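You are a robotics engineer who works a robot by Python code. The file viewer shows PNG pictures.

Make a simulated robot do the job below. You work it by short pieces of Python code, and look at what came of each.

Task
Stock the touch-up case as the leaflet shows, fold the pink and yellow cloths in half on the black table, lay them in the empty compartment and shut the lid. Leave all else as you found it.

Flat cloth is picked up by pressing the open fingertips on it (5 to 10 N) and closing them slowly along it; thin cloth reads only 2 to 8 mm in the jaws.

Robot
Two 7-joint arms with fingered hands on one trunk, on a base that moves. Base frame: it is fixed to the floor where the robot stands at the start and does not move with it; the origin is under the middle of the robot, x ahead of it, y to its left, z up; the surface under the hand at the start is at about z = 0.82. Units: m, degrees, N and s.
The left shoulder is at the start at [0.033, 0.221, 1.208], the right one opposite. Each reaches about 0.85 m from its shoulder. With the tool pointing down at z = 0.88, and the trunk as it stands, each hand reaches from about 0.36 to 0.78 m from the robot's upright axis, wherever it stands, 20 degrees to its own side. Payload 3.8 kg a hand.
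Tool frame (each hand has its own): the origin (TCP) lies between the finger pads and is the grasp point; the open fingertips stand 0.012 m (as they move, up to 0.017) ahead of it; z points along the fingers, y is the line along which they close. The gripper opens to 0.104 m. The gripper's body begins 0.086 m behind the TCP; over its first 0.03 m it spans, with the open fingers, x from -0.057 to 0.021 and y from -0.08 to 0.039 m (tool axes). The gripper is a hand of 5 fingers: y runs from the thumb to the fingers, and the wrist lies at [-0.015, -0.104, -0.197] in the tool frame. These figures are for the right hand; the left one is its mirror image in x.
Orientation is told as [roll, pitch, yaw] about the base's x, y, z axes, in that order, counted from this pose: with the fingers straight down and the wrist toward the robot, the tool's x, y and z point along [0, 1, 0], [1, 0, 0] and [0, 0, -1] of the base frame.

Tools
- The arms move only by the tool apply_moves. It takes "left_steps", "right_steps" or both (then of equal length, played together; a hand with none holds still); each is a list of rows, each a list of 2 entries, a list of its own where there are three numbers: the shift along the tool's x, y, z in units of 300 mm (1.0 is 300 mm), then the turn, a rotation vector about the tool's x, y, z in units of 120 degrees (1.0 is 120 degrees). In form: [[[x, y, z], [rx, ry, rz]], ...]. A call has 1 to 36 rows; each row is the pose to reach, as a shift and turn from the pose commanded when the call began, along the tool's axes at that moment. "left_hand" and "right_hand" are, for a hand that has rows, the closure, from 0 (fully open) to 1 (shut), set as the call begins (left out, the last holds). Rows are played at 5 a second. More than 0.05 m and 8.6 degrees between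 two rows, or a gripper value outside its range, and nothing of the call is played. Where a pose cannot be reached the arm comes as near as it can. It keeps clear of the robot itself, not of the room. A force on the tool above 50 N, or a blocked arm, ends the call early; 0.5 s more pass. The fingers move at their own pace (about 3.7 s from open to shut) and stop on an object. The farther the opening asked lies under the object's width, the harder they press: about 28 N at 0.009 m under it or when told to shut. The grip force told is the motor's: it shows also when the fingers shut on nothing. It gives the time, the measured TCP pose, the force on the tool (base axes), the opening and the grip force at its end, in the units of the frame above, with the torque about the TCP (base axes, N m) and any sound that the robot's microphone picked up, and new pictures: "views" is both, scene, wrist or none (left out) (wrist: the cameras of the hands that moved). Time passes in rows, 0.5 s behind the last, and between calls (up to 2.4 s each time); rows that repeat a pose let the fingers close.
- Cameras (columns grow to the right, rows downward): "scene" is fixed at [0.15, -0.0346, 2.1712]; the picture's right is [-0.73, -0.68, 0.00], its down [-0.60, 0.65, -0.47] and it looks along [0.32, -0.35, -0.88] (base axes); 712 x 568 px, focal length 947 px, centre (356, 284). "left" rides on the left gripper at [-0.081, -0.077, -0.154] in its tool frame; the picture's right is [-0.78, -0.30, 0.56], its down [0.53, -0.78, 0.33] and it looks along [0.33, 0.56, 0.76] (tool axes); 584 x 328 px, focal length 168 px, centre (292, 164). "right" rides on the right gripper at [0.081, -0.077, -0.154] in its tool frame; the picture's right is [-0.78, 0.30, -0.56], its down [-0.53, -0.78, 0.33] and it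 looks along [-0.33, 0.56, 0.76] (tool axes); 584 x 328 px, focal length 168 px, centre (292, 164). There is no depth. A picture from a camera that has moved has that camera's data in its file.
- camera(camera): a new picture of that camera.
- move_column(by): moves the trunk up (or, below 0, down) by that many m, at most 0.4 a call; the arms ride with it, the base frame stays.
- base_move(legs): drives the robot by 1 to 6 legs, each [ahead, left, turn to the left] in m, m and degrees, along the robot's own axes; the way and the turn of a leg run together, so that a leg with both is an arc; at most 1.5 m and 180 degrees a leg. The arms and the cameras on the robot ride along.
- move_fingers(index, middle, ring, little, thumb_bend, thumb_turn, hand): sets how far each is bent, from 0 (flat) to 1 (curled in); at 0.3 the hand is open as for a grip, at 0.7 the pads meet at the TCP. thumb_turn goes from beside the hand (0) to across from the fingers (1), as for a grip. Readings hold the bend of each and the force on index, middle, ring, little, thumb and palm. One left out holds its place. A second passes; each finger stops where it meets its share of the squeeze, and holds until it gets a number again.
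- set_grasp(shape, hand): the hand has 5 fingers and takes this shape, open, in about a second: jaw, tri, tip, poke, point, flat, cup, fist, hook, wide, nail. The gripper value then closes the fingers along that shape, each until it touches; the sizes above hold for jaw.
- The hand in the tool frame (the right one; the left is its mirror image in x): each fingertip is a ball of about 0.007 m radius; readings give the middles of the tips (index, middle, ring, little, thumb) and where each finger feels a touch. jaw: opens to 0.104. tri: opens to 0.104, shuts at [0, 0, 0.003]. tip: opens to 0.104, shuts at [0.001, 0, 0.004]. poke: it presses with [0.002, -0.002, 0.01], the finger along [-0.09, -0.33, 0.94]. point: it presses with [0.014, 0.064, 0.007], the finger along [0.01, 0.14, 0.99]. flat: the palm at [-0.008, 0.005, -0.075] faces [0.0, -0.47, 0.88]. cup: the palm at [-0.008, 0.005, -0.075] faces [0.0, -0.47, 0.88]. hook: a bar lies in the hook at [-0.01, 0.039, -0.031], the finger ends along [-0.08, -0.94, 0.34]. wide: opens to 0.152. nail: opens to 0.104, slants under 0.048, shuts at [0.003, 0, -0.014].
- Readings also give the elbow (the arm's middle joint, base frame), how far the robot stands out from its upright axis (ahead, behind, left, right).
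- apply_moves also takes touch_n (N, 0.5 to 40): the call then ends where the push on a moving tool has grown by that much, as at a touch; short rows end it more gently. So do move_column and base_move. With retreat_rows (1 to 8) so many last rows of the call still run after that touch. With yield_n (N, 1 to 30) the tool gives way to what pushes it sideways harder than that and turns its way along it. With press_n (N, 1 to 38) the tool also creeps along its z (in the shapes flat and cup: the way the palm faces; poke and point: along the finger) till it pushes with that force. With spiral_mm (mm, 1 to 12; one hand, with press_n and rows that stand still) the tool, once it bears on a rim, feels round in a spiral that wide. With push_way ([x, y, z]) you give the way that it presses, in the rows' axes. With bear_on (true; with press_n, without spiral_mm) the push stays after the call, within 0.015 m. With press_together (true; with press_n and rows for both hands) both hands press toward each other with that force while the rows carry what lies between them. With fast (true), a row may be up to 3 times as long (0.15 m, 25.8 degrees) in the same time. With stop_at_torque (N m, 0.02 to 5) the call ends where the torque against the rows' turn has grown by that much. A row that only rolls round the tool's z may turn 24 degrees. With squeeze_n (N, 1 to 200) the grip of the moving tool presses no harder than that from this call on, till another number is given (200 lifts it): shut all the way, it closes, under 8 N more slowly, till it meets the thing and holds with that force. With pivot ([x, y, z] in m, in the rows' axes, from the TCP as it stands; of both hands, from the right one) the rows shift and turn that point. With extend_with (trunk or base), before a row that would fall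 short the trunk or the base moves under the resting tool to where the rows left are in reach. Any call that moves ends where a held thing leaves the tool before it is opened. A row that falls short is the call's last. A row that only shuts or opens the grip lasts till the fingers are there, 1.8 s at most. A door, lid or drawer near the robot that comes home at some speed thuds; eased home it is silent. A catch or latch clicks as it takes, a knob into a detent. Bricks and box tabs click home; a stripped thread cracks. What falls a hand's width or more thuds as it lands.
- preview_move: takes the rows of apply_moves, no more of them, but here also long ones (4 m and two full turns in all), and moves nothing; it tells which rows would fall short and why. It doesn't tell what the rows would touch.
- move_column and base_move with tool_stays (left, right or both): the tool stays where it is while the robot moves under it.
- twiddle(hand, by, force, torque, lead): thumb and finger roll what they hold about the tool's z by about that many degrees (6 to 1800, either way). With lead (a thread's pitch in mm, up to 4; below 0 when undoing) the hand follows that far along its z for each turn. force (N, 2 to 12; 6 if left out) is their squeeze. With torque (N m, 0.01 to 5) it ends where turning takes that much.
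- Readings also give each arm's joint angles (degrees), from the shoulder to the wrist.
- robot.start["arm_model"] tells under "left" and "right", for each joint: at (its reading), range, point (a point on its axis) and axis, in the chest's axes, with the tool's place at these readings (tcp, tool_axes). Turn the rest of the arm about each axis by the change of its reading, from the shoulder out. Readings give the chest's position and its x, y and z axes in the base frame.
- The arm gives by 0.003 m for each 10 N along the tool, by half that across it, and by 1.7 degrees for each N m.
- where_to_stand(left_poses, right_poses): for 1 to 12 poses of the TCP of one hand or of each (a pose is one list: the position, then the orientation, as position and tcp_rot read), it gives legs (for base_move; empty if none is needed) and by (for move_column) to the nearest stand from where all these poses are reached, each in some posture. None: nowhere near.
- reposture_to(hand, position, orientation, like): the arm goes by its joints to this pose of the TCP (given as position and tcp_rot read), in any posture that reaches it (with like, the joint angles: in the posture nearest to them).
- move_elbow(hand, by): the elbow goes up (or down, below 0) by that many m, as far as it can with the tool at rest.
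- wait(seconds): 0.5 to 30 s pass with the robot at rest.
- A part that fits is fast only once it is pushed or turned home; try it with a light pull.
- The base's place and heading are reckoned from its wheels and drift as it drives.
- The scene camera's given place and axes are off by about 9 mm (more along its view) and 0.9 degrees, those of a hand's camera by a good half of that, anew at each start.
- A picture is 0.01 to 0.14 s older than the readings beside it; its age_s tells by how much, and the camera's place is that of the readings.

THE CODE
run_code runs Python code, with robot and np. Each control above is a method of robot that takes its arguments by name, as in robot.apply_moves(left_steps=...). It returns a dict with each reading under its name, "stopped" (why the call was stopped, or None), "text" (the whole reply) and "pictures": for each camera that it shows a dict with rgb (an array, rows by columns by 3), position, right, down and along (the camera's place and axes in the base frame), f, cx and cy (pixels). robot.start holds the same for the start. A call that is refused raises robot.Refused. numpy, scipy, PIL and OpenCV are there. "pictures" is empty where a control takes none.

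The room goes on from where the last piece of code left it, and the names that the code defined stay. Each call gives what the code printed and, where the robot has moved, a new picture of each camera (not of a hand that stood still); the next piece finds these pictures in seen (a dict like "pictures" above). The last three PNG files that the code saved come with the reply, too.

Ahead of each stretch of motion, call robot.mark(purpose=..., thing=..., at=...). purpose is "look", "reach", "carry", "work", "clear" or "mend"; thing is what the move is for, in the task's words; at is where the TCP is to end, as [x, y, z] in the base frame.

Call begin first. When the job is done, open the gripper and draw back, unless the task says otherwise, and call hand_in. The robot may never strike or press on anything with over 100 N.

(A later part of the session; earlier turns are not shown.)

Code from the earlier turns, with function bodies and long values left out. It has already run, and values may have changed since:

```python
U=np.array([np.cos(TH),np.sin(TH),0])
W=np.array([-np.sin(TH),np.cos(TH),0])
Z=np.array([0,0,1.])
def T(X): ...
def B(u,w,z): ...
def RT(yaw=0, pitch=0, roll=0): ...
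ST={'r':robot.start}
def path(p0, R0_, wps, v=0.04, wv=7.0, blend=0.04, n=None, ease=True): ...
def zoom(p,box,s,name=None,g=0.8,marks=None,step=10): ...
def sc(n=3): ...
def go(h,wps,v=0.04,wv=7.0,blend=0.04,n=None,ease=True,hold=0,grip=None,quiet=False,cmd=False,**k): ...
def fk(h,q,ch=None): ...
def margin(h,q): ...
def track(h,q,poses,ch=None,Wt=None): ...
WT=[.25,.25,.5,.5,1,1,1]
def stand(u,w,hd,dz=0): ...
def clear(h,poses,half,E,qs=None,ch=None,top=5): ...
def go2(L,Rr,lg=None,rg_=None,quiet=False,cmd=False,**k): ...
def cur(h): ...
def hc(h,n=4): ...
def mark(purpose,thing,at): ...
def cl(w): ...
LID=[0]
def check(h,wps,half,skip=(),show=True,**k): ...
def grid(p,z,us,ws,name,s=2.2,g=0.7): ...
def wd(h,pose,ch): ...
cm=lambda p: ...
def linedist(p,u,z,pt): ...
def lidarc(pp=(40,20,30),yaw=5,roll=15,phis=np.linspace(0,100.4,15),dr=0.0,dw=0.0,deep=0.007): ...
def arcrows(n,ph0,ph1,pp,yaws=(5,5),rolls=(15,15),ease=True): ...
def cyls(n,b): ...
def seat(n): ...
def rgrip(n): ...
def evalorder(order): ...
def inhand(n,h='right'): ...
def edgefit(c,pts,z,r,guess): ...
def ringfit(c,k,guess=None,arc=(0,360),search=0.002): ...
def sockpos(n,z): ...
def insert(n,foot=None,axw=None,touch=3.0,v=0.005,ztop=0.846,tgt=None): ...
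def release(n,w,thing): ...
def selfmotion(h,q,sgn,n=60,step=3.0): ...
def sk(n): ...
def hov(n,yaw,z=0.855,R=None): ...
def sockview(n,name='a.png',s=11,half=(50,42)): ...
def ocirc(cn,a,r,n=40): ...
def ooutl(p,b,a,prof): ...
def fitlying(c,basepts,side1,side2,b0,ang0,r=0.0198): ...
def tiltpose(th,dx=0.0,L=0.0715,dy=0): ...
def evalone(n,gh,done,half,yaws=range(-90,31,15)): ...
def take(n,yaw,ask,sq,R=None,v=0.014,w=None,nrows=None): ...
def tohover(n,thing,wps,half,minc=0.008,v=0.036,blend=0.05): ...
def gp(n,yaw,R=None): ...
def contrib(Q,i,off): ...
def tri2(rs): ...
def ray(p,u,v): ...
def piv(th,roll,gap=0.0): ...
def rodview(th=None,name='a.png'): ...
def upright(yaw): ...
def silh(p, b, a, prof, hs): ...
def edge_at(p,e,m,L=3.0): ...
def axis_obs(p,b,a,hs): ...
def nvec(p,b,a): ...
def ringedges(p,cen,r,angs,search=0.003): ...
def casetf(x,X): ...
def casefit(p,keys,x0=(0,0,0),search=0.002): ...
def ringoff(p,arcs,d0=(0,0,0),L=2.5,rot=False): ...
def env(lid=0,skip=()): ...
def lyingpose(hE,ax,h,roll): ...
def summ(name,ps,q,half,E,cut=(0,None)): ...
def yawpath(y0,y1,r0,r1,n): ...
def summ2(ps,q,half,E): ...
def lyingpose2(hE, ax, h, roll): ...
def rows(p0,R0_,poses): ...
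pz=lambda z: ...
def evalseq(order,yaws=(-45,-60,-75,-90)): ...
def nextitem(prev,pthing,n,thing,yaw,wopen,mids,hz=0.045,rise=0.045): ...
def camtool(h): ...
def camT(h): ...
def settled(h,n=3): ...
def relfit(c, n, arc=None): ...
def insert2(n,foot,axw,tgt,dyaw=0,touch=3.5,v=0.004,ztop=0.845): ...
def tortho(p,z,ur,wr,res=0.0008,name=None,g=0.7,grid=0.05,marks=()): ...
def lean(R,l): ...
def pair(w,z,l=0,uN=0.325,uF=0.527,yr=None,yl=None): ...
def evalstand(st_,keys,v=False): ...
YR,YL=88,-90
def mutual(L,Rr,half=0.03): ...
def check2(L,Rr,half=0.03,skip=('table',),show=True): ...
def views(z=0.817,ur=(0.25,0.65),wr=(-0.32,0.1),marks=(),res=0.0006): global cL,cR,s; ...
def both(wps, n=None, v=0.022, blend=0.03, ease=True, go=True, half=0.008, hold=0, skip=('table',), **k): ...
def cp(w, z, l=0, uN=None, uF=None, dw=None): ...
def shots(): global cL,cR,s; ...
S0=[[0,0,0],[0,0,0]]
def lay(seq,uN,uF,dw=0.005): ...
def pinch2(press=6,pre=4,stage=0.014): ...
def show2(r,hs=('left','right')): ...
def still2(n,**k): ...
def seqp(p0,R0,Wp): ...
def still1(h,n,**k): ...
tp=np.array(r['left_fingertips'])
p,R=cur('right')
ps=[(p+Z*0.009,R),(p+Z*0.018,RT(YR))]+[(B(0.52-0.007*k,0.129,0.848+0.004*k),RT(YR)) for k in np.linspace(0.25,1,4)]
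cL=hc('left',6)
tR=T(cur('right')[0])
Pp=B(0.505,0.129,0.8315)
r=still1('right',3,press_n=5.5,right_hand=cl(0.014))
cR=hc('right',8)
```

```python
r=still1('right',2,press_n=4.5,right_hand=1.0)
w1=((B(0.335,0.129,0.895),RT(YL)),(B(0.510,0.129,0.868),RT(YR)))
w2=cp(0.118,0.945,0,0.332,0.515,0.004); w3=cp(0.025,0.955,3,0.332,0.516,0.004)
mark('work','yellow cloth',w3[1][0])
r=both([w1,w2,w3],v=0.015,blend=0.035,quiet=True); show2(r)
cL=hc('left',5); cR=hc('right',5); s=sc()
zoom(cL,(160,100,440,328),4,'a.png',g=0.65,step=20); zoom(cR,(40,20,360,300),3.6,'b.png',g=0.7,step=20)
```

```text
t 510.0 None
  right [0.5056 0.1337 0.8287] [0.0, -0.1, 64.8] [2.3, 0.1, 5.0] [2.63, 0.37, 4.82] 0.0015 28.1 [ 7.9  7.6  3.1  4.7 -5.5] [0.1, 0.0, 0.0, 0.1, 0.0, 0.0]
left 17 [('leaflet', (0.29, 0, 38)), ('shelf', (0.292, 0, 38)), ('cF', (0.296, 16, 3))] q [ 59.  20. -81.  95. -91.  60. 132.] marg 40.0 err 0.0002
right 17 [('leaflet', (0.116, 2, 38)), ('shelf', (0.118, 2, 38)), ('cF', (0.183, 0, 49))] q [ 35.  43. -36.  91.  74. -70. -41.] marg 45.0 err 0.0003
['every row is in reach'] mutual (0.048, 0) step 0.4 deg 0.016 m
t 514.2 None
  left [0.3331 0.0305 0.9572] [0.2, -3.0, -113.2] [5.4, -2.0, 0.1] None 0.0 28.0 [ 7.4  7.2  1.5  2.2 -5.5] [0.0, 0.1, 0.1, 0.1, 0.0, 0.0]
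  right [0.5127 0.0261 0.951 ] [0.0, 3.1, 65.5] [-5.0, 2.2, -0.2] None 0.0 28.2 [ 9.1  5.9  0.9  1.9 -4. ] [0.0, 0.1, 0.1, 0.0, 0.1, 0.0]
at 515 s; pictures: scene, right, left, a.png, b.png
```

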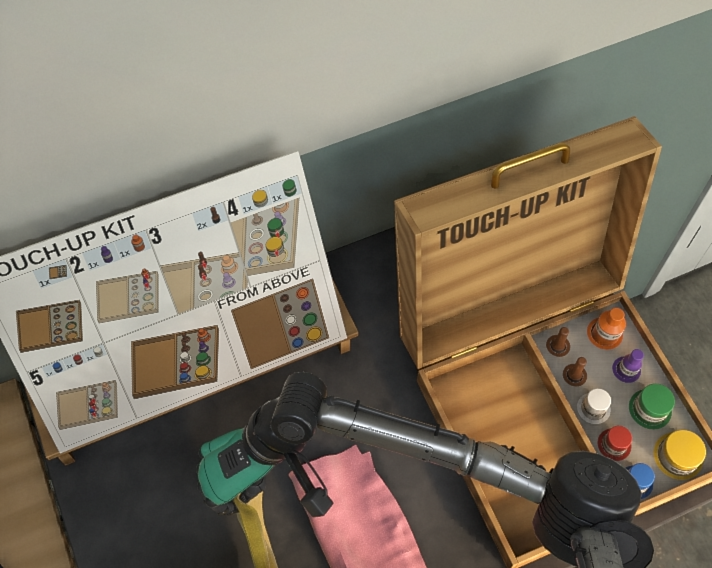

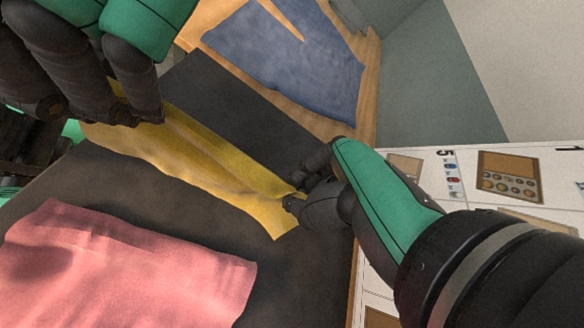

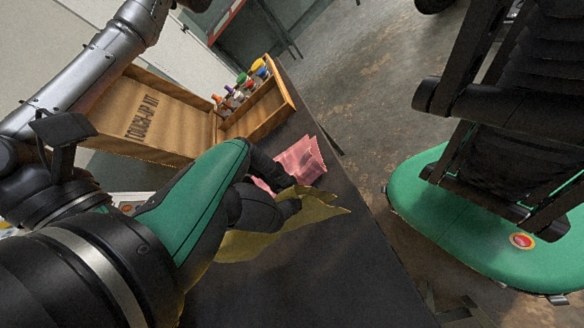

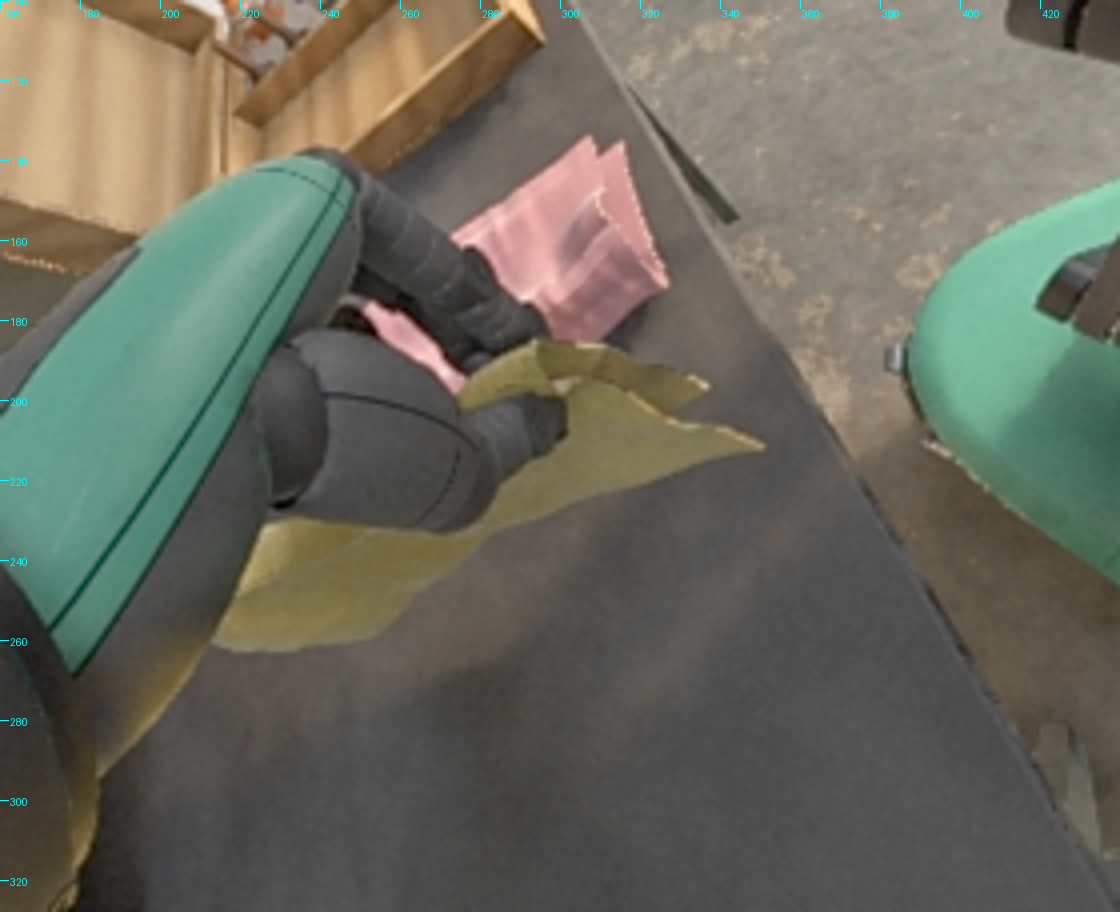

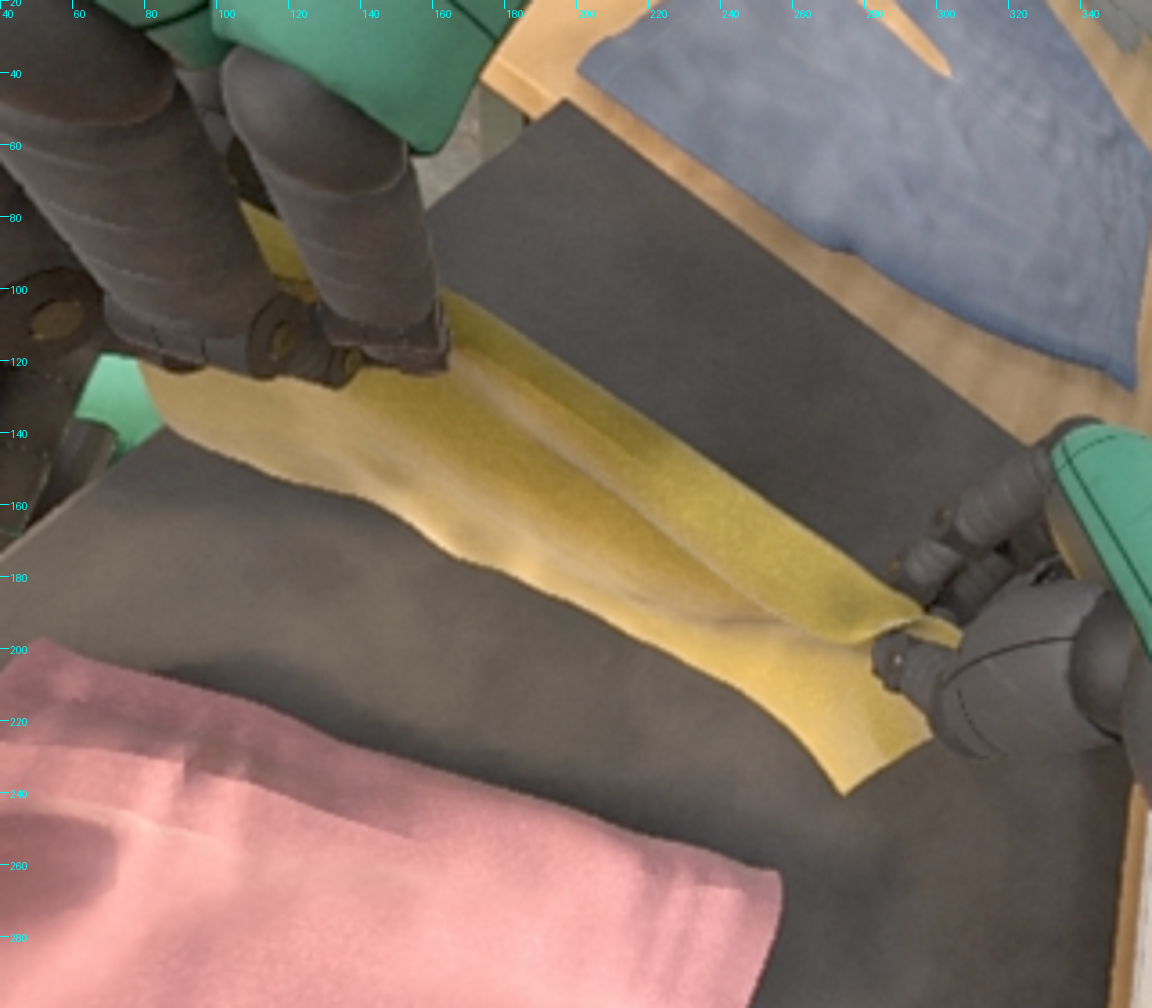

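```python
seq=[(0.036,0.926,6),(0.066,0.897,13),(0.102,0.866,21),(0.126,0.846,26)]
wp=lay(seq,0.335,0.507,0.004)
ok,m=both(wp,v=0.014,blend=0.03,go=False,half=0.028,skip=())
if ok and m>0.002:
    mark('work','yellow cloth',wp[-1][1][0])
    r=both(wp,v=0.014,blend=0.03,half=0.028,skip=(),quiet=True); show2(r)
    cL=hc('left',5); cR=hc('right',5); s=sc()
    zoom(cL,(230,120,370,260),7,'a.png',g=0.65,step=20); tortho(cR,0.82,(0.26,0.60),(-0.10,0.22),0.0004,'b.png',g=0.8,grid=0.05)
    tortho(s,0.82,(0.36,0.60),(-0.10,0.22),0.0004,'c.png');
```

```text
left 13 [('table', (0.006, 12, 24)), ('cL', (0.286, 0, 0)), ('cF', (0.287, 0, 0))] q [ 47.  26. -79.  66. -52.  62.  76.] marg 41.0 err 0.0001
right 13 [('table', (0.005, 12, 0)), ('leaflet', (0.116, 10, 38)), ('shelf', (0.118, 10, 38))] q [ 51.  13. -58.  54.  52. -72. -34.] marg 36.0 err 0.0002
['every row is in reach'] mutual (0.08, 3) step 2.3 deg 0.015 m
left 13 [('table', (0.006, 12, 24)), ('cL', (0.286, 0, 0)), ('cF', (0.287, 0, 0))] q [ 47.  26. -79.  66. -52.  62.  76.] marg 41.0 err 0.0001
right 13 [('table', (0.005, 12, 0)), ('leaflet', (0.116, 10, 38)), ('shelf', (0.118, 10, 38))] q [ 51.  13. -58.  54.  52. -72. -34.] marg 36.0 err 0.0002
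['every row is in reach'] mutual (0.08, 3) step 2.3 deg 0.015 m
t 517.9 None
  left [0.3323 0.1312 0.8457] [-0.1, -26.0, -112.9] [1.4, -0.3, 0.5] None 0.0 28.2 [ 7.4  7.2  0.6  2.2 -5.5] [0.0, 0.0, 0.0, 0.1, 0.0, 0.1]
  right [0.5089 0.1275 0.8468] [-0.9, 26.1, 64.6] [-1.6, 0.2, -0.2] None 0.0 28.6 [ 9.1  5.9  0.9  1.9 -4. ] [0.1, 0.1, 0.1, 0.0, 0.0, 0.0]
at 518 s; pictures: scene, right, left, a.png, b.png, c.png
```

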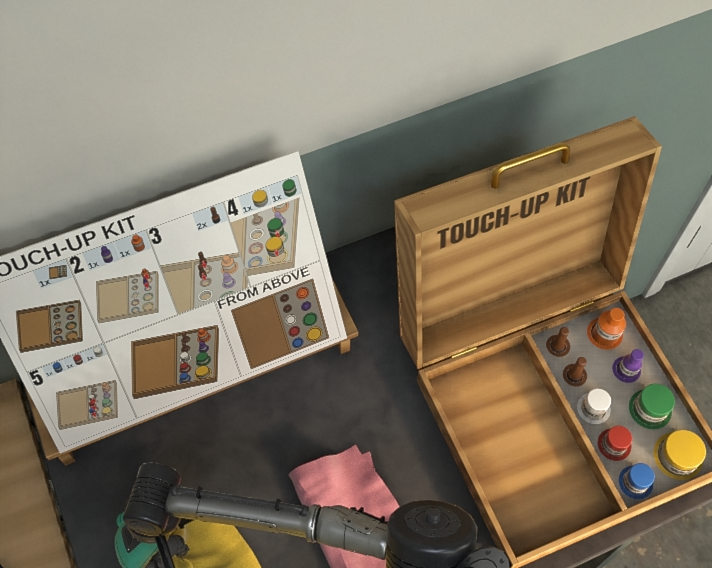

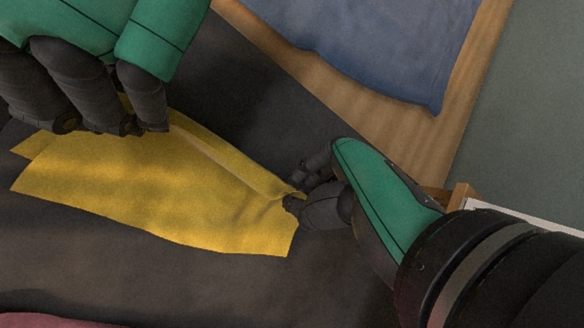

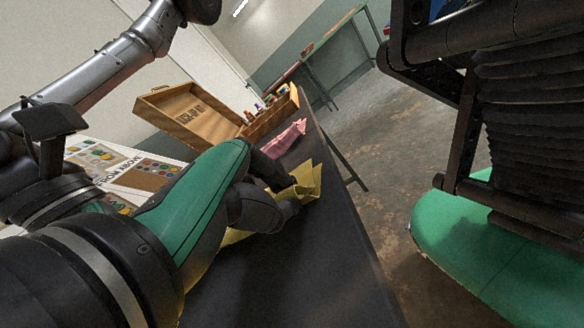

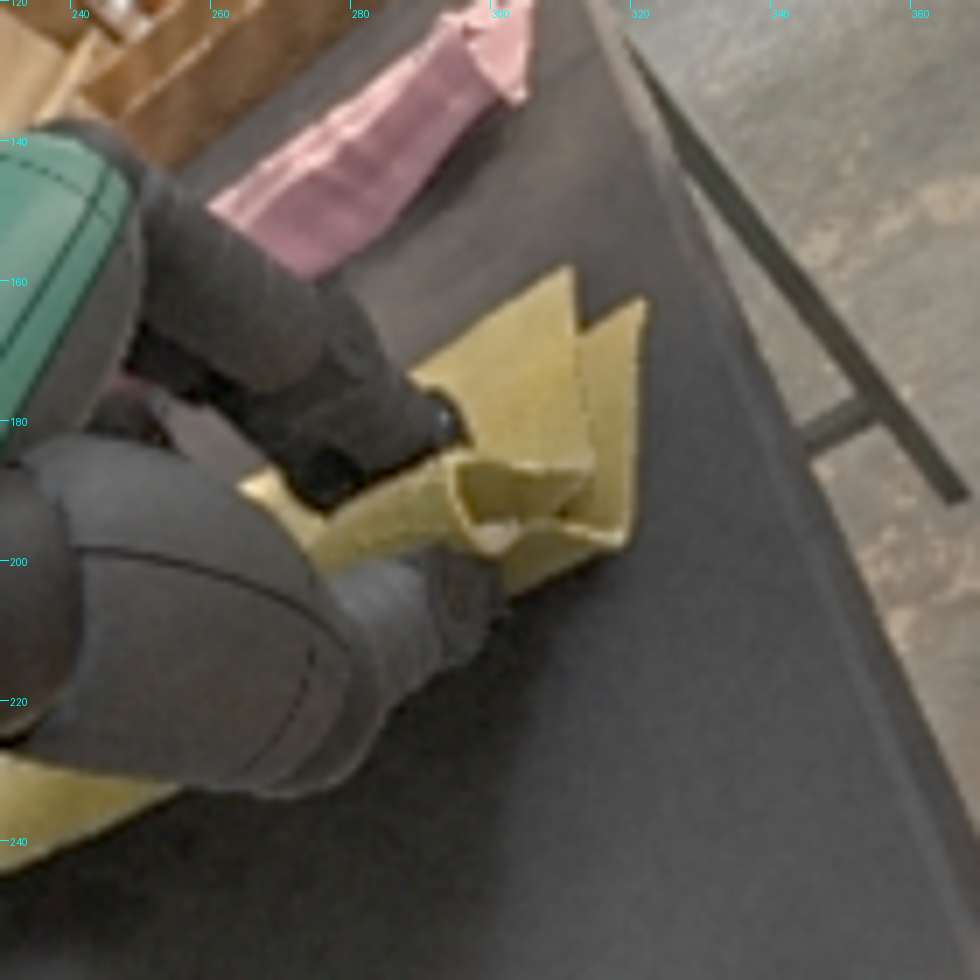

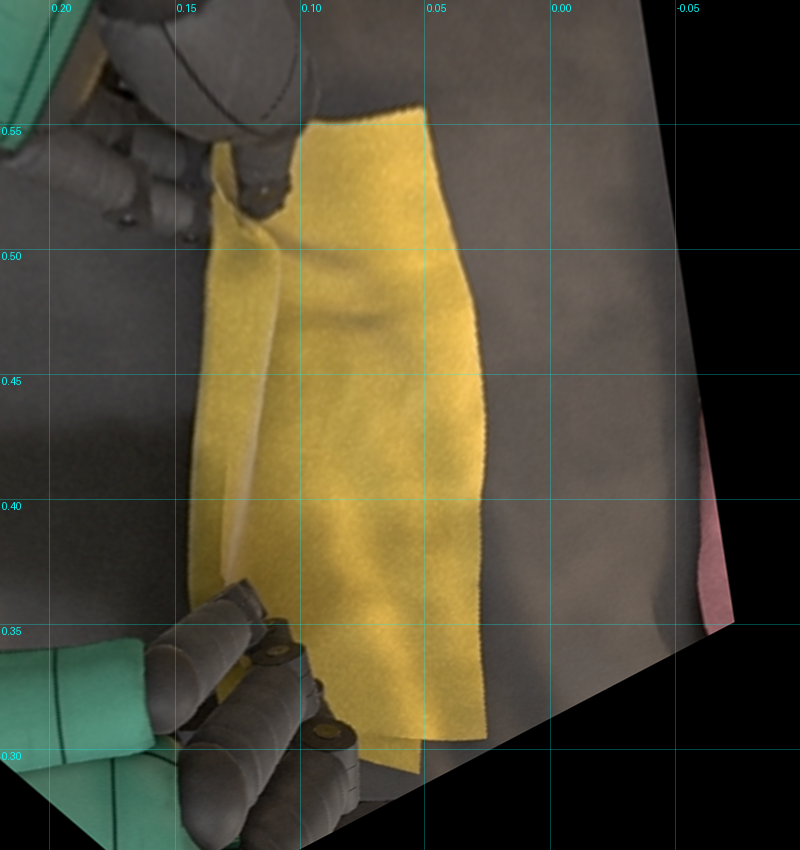

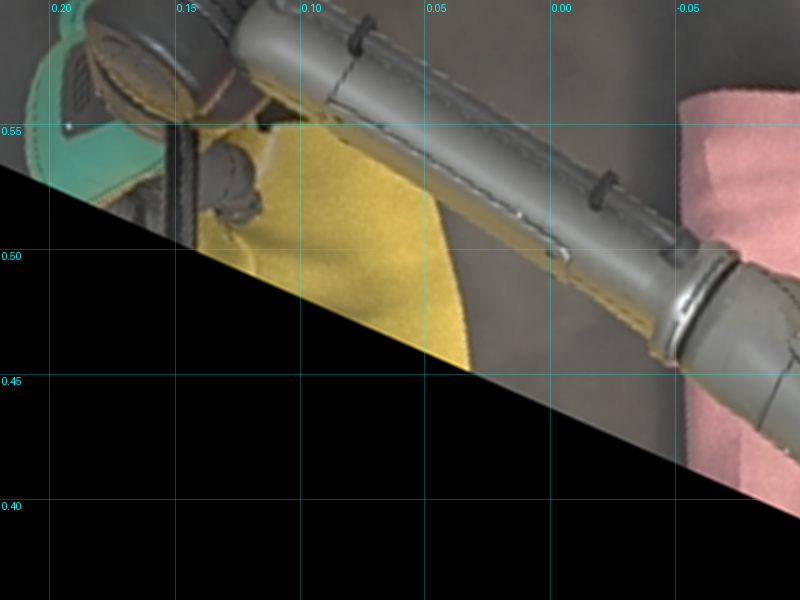

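```python
pL,RL=cur('left'); pR,RR=cur('right')
Lw=[(B(0.333,0.138,0.87),lean(RT(YL),22)),(B(0.335,0.130,0.897),lean(RT(YL),15))]
Rw=[(B(0.510,0.133,0.87),lean(RT(YR),20)),(B(0.513,0.128,0.897),lean(RT(YR),10))]
L=[(pL,RL)]+path(pL,RL,Lw,n=6,blend=0.02); Rr=[(pR,RR)]+path(pR,RR,Rw,n=6,blend=0.02)
ok,m=check2(L,Rr,0.029,())
if ok and m>0.002:
    mark('clear','yellow cloth',Rw[-1][0])
    r=go2(L,Rr,lg=cl(0.045),rg_=cl(0.045),quiet=True); show2(r)
    cL=hc('left',8); cR=hc('right',8); s=sc()
    zoom(cL,(230,120,390,300),5.5,'a.png',g=0.55,step=20); tortho(cR,0.82,(0.26,0.60),(-0.10,0.22),0.0004,'b.png',g=0.8,grid=0.05)
    tortho(cL,0.82,(0.26,0.60),(-0.10,0.22),0.0004,'c.png',g=0.6);
```

```text
left 7 [('table', (0.004, 0, 24)), ('leaflet', (0.291, 0, 38)), ('shelf', (0.293, 0, 38))] q [ 45.  30. -69.  83. -76.  64. 100.] marg 48.0 err 0.0001
right 7 [('table', (0.005, 0, 0)), ('leaflet', (0.114, 2, 38)), ('shelf', (0.116, 1, 38))] q [ 47.  24. -52.  71.  63. -67. -35.] marg 36.0 err 0.0002
['every row is in reach'] mutual (0.085, 0) step 3.9 deg 0.012 m
t 520.6 None
  left [0.3347 0.1337 0.8975] [0.1, -15.0, -112.8] [0.2, 0.6, 0.0] None 0.0446 0.0 [ 30.3  29.2  29.4  31.8 -31. ] [0.1, 0.0, 0.0, 0.0, 0.0, 0.1]
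  right [0.5128 0.131  0.897 ] [-0.3, 9.9, 64.7] [0.3, -0.3, -0.2] None 0.0443 0.1 [ 30.2  30.6  30.   32.2 -31.1] [0.0, 0.0, 0.0, 0.0, 0.0, 0.1]
at 521 s; pictures: scene, right, left, a.png, b.png, c.png
```

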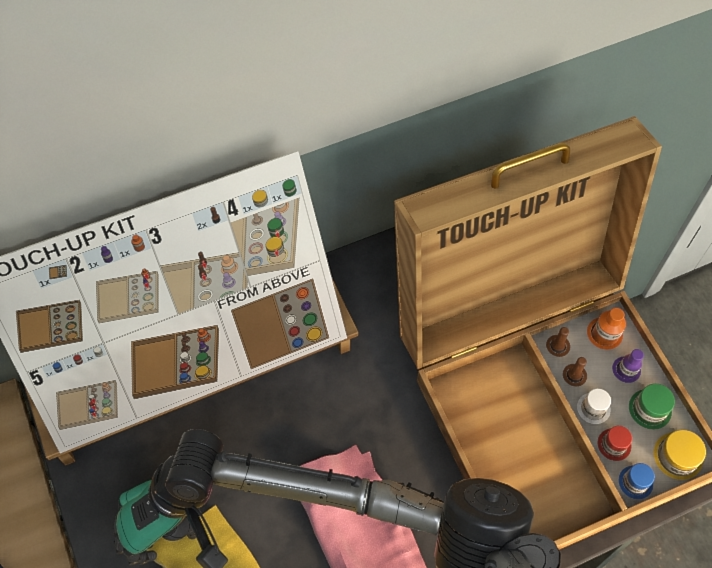

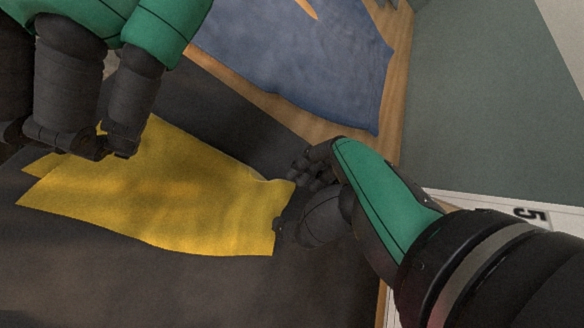

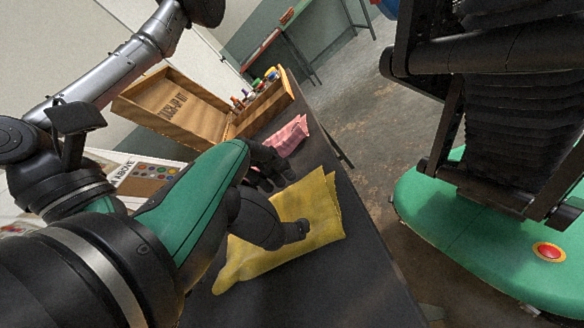

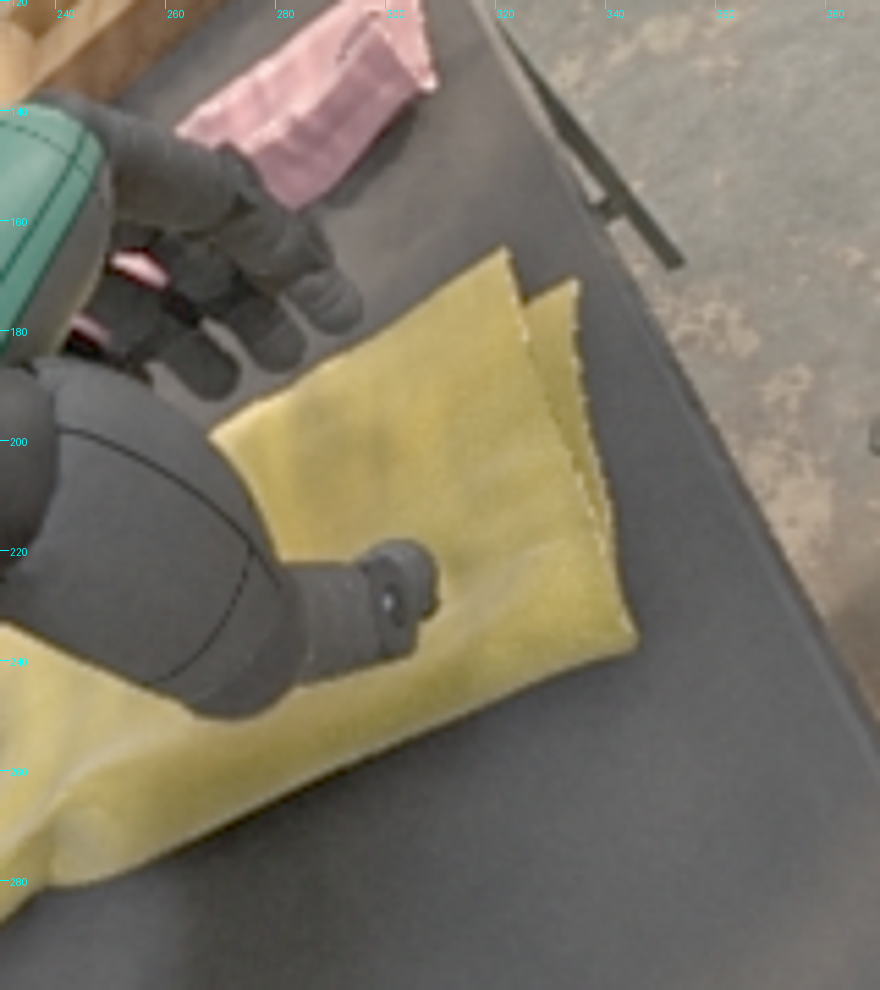

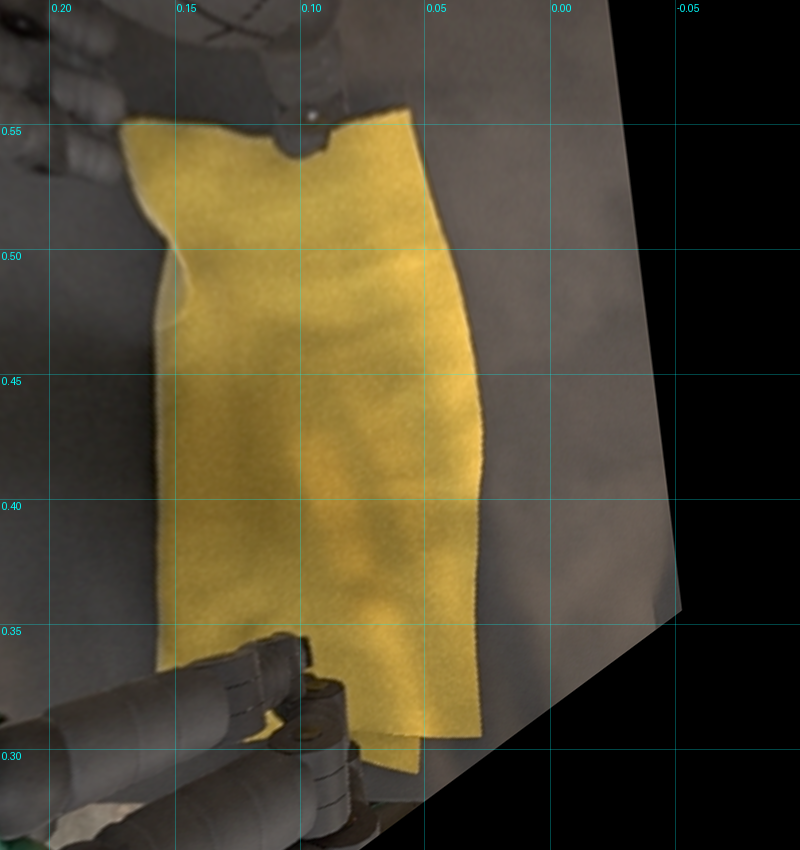

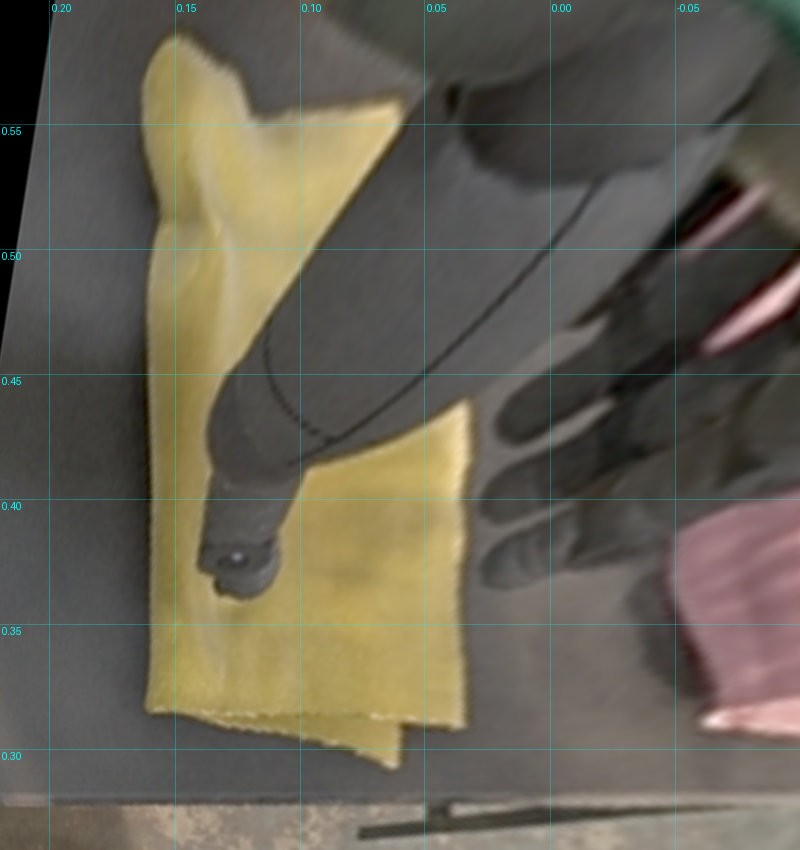

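```python
Rs=lean(RT(YL),15)
tipt=np.array([0.0,-0.031,0.0035])
Pc=B(0.368,0.098,0.8305)
P0=Pc-Rs@tipt; print(T(P0), T(P0+Rs@np.array([0,0.03,0.0044])))
wps=[(P0+Z*0.03+W*0.004,Rs),(P0,Rs)]
ok,c=check('left',wps,0.03,skip=('table',),v=0.02,blend=0.02)
ps=path(*cur('left'),wps,v=0.02,blend=0.02); mm=mutual(ps,[cur('right')]*len(ps),0.03); print(mm)
if ok and mm[0]>0.015:
    mark('work','yellow cloth',P0)
    r=go('left',wps,v=0.02,blend=0.02,quiet=True)
    r=still1('left',4,press_n=2.5)
    p,R=cur('left'); d=-U*0.012+W*0.016
    ps=[(p+d*k,R) for k in (0.2,0.5,0.8,1.0)]+[(p+d+Z*0.008,R)]
    ps+=path(p+d+Z*0.008,R,[(p+d+Z*0.034,lean(RT(YL),11)),(B(0.338,0.155,0.876),RT(YL))],v=0.02,blend=0.02)
    r=robot.apply_moves(left_steps=rows(p,R,ps)); ST['r']=r; show2(r)
    cL=hc('left',8); cR=hc('right',8); s=sc()
    zoom(cL,(200,100,390,320),4.5,'a.png',g=0.55,step=20); tortho(cR,0.82,(0.26,0.60),(-0.10,0.22),0.0004,'b.png',g=0.8,grid=0.05)
    tortho(cL,0.82,(0.26,0.60),(-0.10,0.22),0.0004,'c.png',g=0.6);
```

```text
[0.368  0.069  0.8419] [0.368  0.0388 0.8454]
8 rows ['every row is in reach'] [('leaflet', (0.256, 6, 38)), ('shelf', (0.258, 6, 38)), ('cL', (0.306, 7, 3)), ('cF', (0.311, 7, 3))] q [ 48.  15. -78.  65. -72.  58.  93.] minmarg 38.0 q6 61.0
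(0.068, 6)
t 523.5 None
  left [0.3679 0.0716 0.8392] [-0.1, -15.1, -113.0] [0.1, 0.6, 1.6] [0.21, 0.58, 0.53] 0.0446 0.1 [ 30.3  29.2  29.4  31.8 -31. ] [0.0, 0.0, 0.0, 0.0, 0.1, 0.0]
t 526.4 None
  left [0.3373 0.1577 0.8754] [0.2, -0.1, -113.1] [0.3, 0.4, 0.1] None 0.0446 0.0 [ 30.3  29.2  29.4  31.8 -31. ] [0.0, 0.0, 0.0, 0.0, 0.0, 0.0]
  right [0.5131 0.1311 0.8974] [-0.3, 10.0, 64.7] [0.2, -0.8, 0.0] None 0.0443 0.1 [ 30.2  30.6  30.   32.2 -31.1] [0.0, 0.0, 0.1, 0.0, 0.0, 0.1]
at 526 s; pictures: scene, left, a.png, b.png, c.png
```

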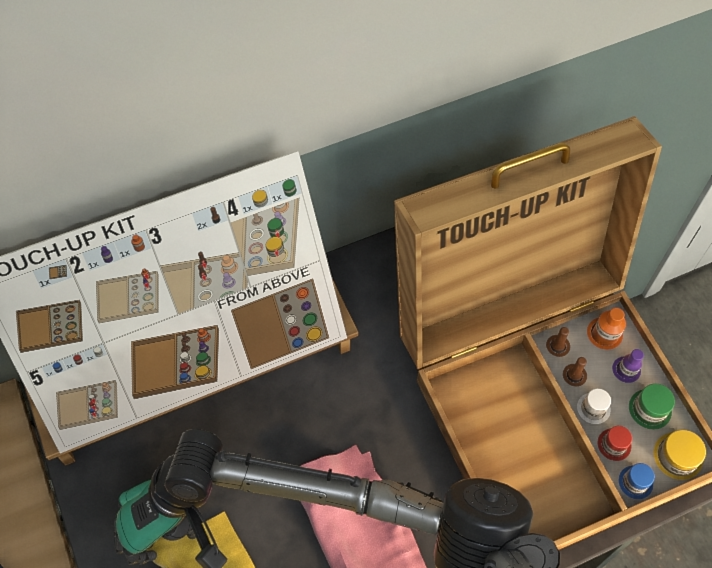

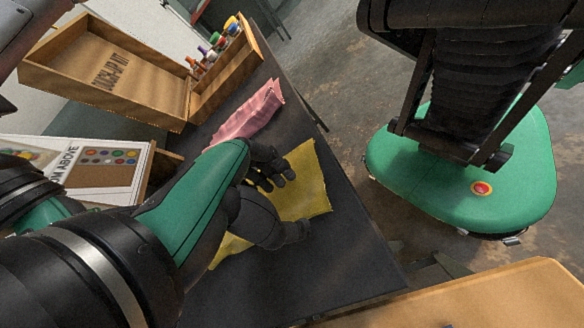

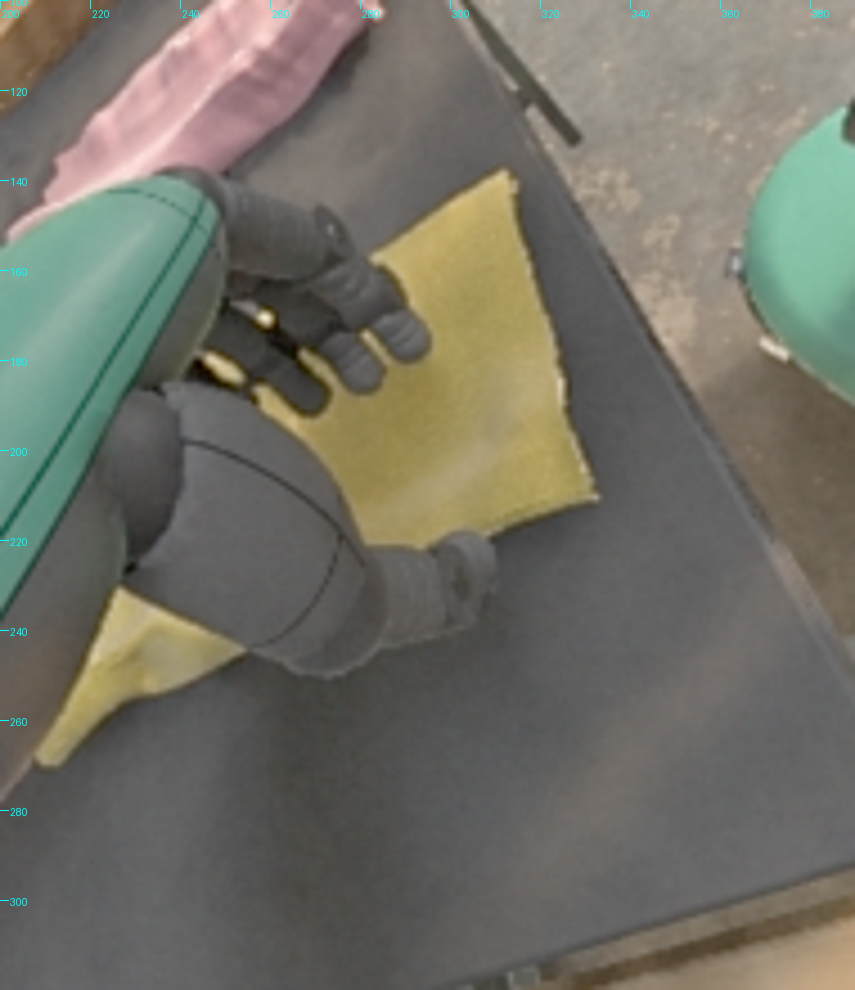

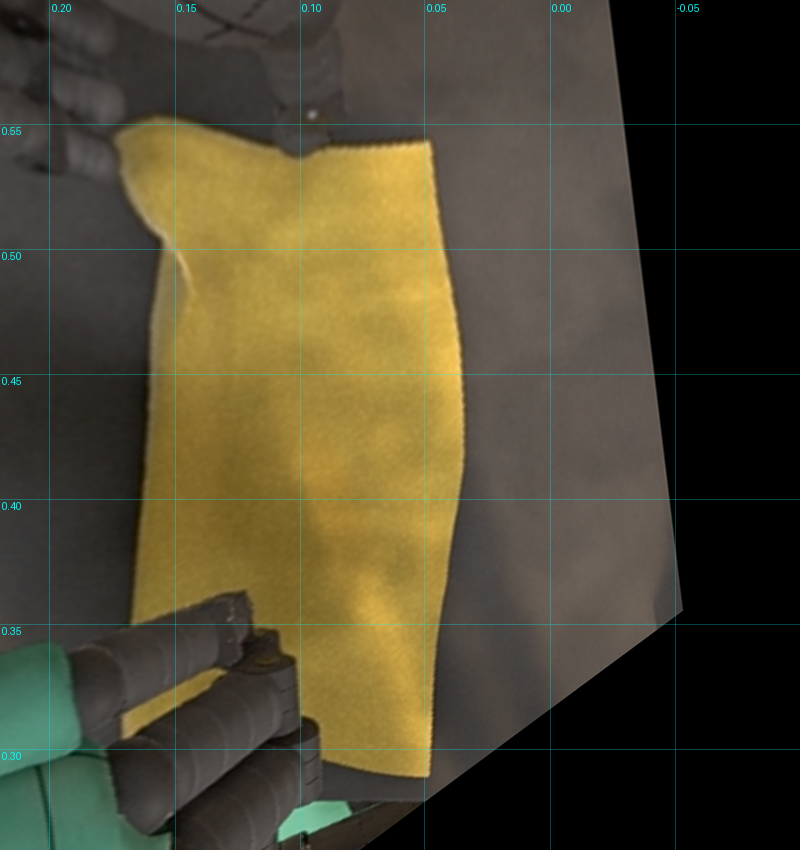

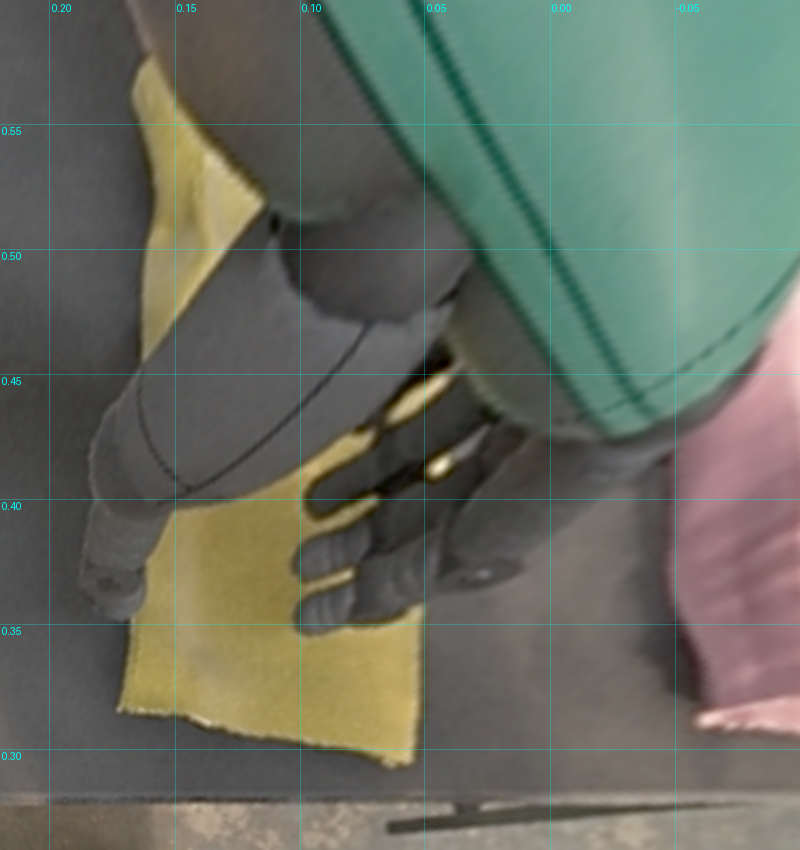

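```python
def simstand(st_,seqs,v=True,half=0.028):
    ch=stand(*st_); E=env(LID[0],('table',)); res={}
    for h,i in (('left',0),('right',1)):
        q=np.array(ST['r'][h+'_joint angles']); prevP=None; out=[]
        for k in seqs:
            P=cp(*k)[i]
            ps=[P]*3 if prevP is None else path(*prevP,[P],v=0.03,ease=False)
            o=track(h,q,ps,ch,Wt=WT); q,e=o[-1]; prevP=P
            c_=clear(h,ps,half,E,[a for a,e in o],ch,top=1)
            out.append((k[:3],int(min(margin(h,a).min() for a,e in o)),round(e,4),round(wd(h,P,ch),3),c_[0][0],c_[0][1][0],round(T(fk(h,q,ch)[2][3])[2],2)))
        res[h]=out
        if v:
            for o in out: print(h,o)
    return res
for ws,us in ((-0.25,0),(-0.27,0),(-0.26,0.02)):
    print('stand',us,ws)
    seqs=[(0.14+ws,0.96,0,0.345,0.512,0.004),(-0.27,0.99,0,0.36,0.527,0.004),(-0.435,0.97,3,0.372,0.539,0.004),(-0.43,0.93,6,0.372,0.539,0.004),(-0.375,0.878,15,0.372,0.539,0.004),(-0.346,0.853,20,0.372,0.539,0.004),(-0.33,0.92,10,0.372,0.539,0.004),(-0.07,0.90,0,0.345,0.52,0.004),(-0.07,0.83,1,0.345,0.52,0.004)]
    simstand((us,ws,0,0.10),seqs)
```

```text
stand 0 -0.25
left ((-0.10999999999999999, 0.96, 0), 44, np.float64(0.0), np.float64(0.445), 'cL', 0.168, np.float64(1.17))
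left ((-0.27, 0.99, 0), 30, np.float64(0.0), np.float64(0.468), 'cL', 0.123, np.float64(1.17))
left ((-0.435, 0.97, 3), 6, np.float64(0.0), np.float64(0.548), 'blue', 0.091, np.float64(1.17))
left ((-0.43, 0.93, 6), 7, np.float64(0.0), np.float64(0.555), 'blue', 0.056, np.float64(1.16))
left ((-0.375, 0.878, 15), 12, np.float64(0.0001), np.float64(0.551), 'floor', 0.036, np.float64(1.12))
left ((-0.346, 0.853, 20), 21, np.float64(0.0001), np.float64(0.558), 'cL', 0.003, np.float64(1.11))
left ((-0.33, 0.92, 10), 25, np.float64(0.0001), np.float64(0.517), 'cL', 0.01, np.float64(1.14))
left ((-0.07, 0.9, 0), 31, np.float64(0.0), np.float64(0.473), 'cL', 0.054, np.float64(1.17))
left ((-0.07, 0.83, 1), 54, np.float64(0.0), np.float64(0.509), 'cL', 0.161, np.float64(1.15))
right ((-0.10999999999999999, 0.96, 0), 48, np.float64(0.0), np.float64(0.49), 'lidL', 0.105, np.float64(1.12))
right ((-0.27, 0.99, 0), 44, np.float64(0.0), np.float64(0.445), 'lidL', 0.069, np.float64(1.16))
right ((-0.435, 0.97, 3), 44, np.float64(0.0), np.float64(0.465), 'lidL', 0.054, np.float64(1.23))
right ((-0.43, 0.93, 6), 50, np.float64(0.0), np.float64(0.474), 'd2_cap', 0.042, np.float64(1.2))
right ((-0.375, 0.878, 15), 46, np.float64(0.0001), np.float64(0.485), 'cB', 0.029, np.float64(1.15))
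right ((-0.346, 0.853, 20), 44, np.float64(0.0), np.float64(0.498), 'cL', 0.003, np.float64(1.13))
right ((-0.33, 0.92, 10), 44, np.float64(0.0), np.float64(0.471), 'cL', 0.013, np.float64(1.15))
right ((-0.07, 0.9, 0), 43, np.float64(0.0), np.float64(0.537), 'lidL', 0.038, np.float64(1.11))
right ((-0.07, 0.83, 1), 39, np.float64(0.0), np.float64(0.569), 'leaflet', 0.104, np.float64(1.1))
stand 0 -0.27
left ((-0.13, 0.96, 0), 44, np.float64(0.0), np.float64(0.445), 'cL', 0.153, np.float64(1.17))
left ((-0.27, 0.99, 0), 32, np.float64(0.0), np.float64(0.463), 'cL', 0.122, np.float64(1.17))
left ((-0.435, 0.97, 3), 10, np.float64(0.0), np.float64(0.538), 'blue', 0.091, np.float64(1.17))
left ((-0.43, 0.93, 6), 11, np.float64(0.0), np.float64(0.545), 'blue', 0.056, np.float64(1.15))
left ((-0.375, 0.878, 15), 16, np.float64(0.0001), np.float64(0.544), 'floor', 0.036, np.float64(1.12))
left ((-0.346, 0.853, 20), 24, np.float64(0.0001), np.float64(0.553), 'cL', 0.003, np.float64(1.11))
left ((-0.33, 0.92, 10), 28, np.float64(0.0001), np.float64(0.511), 'cL', 0.01, np.float64(1.14))
left ((-0.07, 0.9, 0), 34, np.float64(0.0), np.float64(0.476), 'cL', 0.054, np.float64(1.17))
left ((-0.07, 0.83, 1), 53, np.float64(0.0), np.float64(0.513), 'cL', 0.161, np.float64(1.15))
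right ((-0.13, 0.96, 0), 48, np.float64(0.0), np.float64(0.49), 'lidL', 0.098, np.float64(1.12))
right ((-0.27, 0.99, 0), 45, np.float64(0.0), np.float64(0.449), 'lidL', 0.069, np.float64(1.15))
right ((-0.435, 0.97, 3), 44, np.float64(0.0), np.float64(0.462), 'lidL', 0.054, np.float64(1.22))
right ((-0.43, 0.93, 6), 49, np.float64(0.0), np.float64(0.471), 'd2_cap', 0.042, np.float64(1.19))
right ((-0.375, 0.878, 15), 46, np.float64(0.0), np.float64(0.486), 'cB', 0.029, np.float64(1.14))
right ((-0.346, 0.853, 20), 43, np.float64(0.0), np.float64(0.501), 'cL', 0.003, np.float64(1.13))
right ((-0.33, 0.92, 10), 43, np.float64(0.0), np.float64(0.474), 'cL', 0.013, np.float64(1.14))
right ((-0.07, 0.9, 0), 40, np.float64(0.0), np.float64(0.547), 'lidL', 0.038, np.float64(1.11))
right ((-0.07, 0.83, 1), 35, np.float64(0.0), np.float64(0.578), 'leaflet', 0.104, np.float64(1.11))
stand 0.02 -0.26
left ((-0.12, 0.96, 0), 39, np.float64(0.0003), np.float64(0.426), 'cL', 0.16, np.float64(1.17))
left ((-0.27, 0.99, 0), 28, np.float64(0.0), np.float64(0.446), 'cL', 0.122, np.float64(1.17))
left ((-0.435, 0.97, 3), 10, np.float64(0.0), np.float64(0.526), 'blue', 0.091, np.float64(1.16))
left ((-0.43, 0.93, 6), 11, np.float64(0.0), np.float64(0.534), 'blue', 0.056, np.float64(1.15))
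left ((-0.375, 0.878, 15), 16, np.float64(0.0002), np.float64(0.531), 'floor', 0.036, np.float64(1.12))
left ((-0.346, 0.853, 20), 26, np.float64(0.0001), np.float64(0.54), 'cL', 0.003, np.float64(1.1))
left ((-0.33, 0.92, 10), 29, np.float64(0.0001), np.float64(0.497), 'cL', 0.01, np.float64(1.14))
left ((-0.07, 0.9, 0), 35, np.float64(0.0), np.float64(0.457), 'cL', 0.054, np.float64(1.17))
left ((-0.07, 0.83, 1), 50, np.float64(0.0), np.float64(0.495), 'cL', 0.161, np.float64(1.15))
right ((-0.12, 0.96, 0), 48, np.float64(0.0), np.float64(0.474), 'lidL', 0.101, np.float64(1.12))
right ((-0.27, 0.99, 0), 39, np.float64(0.0), np.float64(0.428), 'lidL', 0.069, np.float64(1.16))
right ((-0.435, 0.97, 3), 39, np.float64(0.0), np.float64(0.444), 'lidL', 0.054, np.float64(1.25))
right ((-0.43, 0.93, 6), 45, np.float64(0.0), np.float64(0.454), 'd2_cap', 0.042, np.float64(1.22))
right ((-0.375, 0.878, 15), 47, np.float64(0.0001), np.float64(0.467), 'cB', 0.029, np.float64(1.15))
right ((-0.346, 0.853, 20), 44, np.float64(0.0), np.float64(0.482), 'cL', 0.003, np.float64(1.13))
right ((-0.33, 0.92, 10), 45, np.float64(0.0), np.float64(0.454), 'cL', 0.013, np.float64(1.15))
right ((-0.07, 0.9, 0), 43, np.float64(0.0), np.float64(0.527), 'lidL', 0.038, np.float64(1.11))
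right ((-0.07, 0.83, 1), 39, np.float64(0.0), np.float64(0.559), 'leaflet', 0.104, np.float64(1.1))
at 526 s; pictures: none, as the robot has not moved
```

```python
def regrip2(dL,dR,press=4,n=7):
    # close while shifting, so that the inner tips stay where they are
    (pL,RL),(pR,RR)=cur('left'),cur('right'); ks=list(np.linspace(1/n,1,n))+[1]
    r=robot.apply_moves(left_steps=rows(pL,RL,[(pL+W*dL*k,RL) for k in ks]),right_steps=rows(pR,RR,[(pR+W*dR*k,RR) for k in ks]),left_hand=cl(0.012),right_hand=cl(0.012),press_n=press)
    ST['r']=r; show2(r); return r
PL=B(0.346,0.161,0.8325); PR=B(0.512,0.151,0.8315)
wp=[((PL+Z*0.025,lean(RT(YL),1)),(PR+Z*0.03,lean(RT(YR),2))),((PL,lean(RT(YL),1)),(PR,lean(RT(YR),1)))]
mark('reach','yellow cloth',PR)
r=both(wp,v=0.016,blend=0.015,half=0.03,quiet=True)
r=still2(3,press_n=4)
cL=hc('left',6); cR=hc('right',6)
zoom(cL,(220,130,380,290),6,'a.png',g=0.55,step=20); zoom(cR,(200,120,360,280),6,'b.png',g=0.6,step=20)
```

```text
left 7 [('leaflet', (0.278, 4, 38)), ('shelf', (0.28, 3, 38)), ('cL', (0.386, 0, 3))] q [ 53.  26. -83.  75. -82.  58. 102.] marg 49.0 err 0.0001
right 7 [('leaflet', (0.112, 6, 38)), ('shelf', (0.113, 5, 38)), ('cF', (0.199, 6, 49))] q [ 43.  20. -53.  59.  71. -52. -48.] marg 43.0 err 0.0003
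['every row is in reach'] mutual (0.085, 6) step 2.6 deg 0.014 m
t 529.3 None
  left [0.3456 0.1652 0.8312] [0.0, -0.8, -113.0] [0.4, 1.3, 5.0] [0.62, 0.87, 3.16] 0.045 0.1 [ 28.9  29.2  29.4  31.8 -31. ] [0.0, 0.0, 0.0, 0.0, 3.1, 0.0]
  right [0.5113 0.155  0.8292] [-0.3, 0.8, 65.0] [0.2, -1.0, 3.6] [0.22, -0.61, 1.83] 0.0443 0.1 [ 28.5  30.6  30.   32.2 -31. ] [2.5, 0.1, 0.0, 0.0, 0.0, 0.1]
at 529 s; pictures: scene, right, left, a.png, b.png
```

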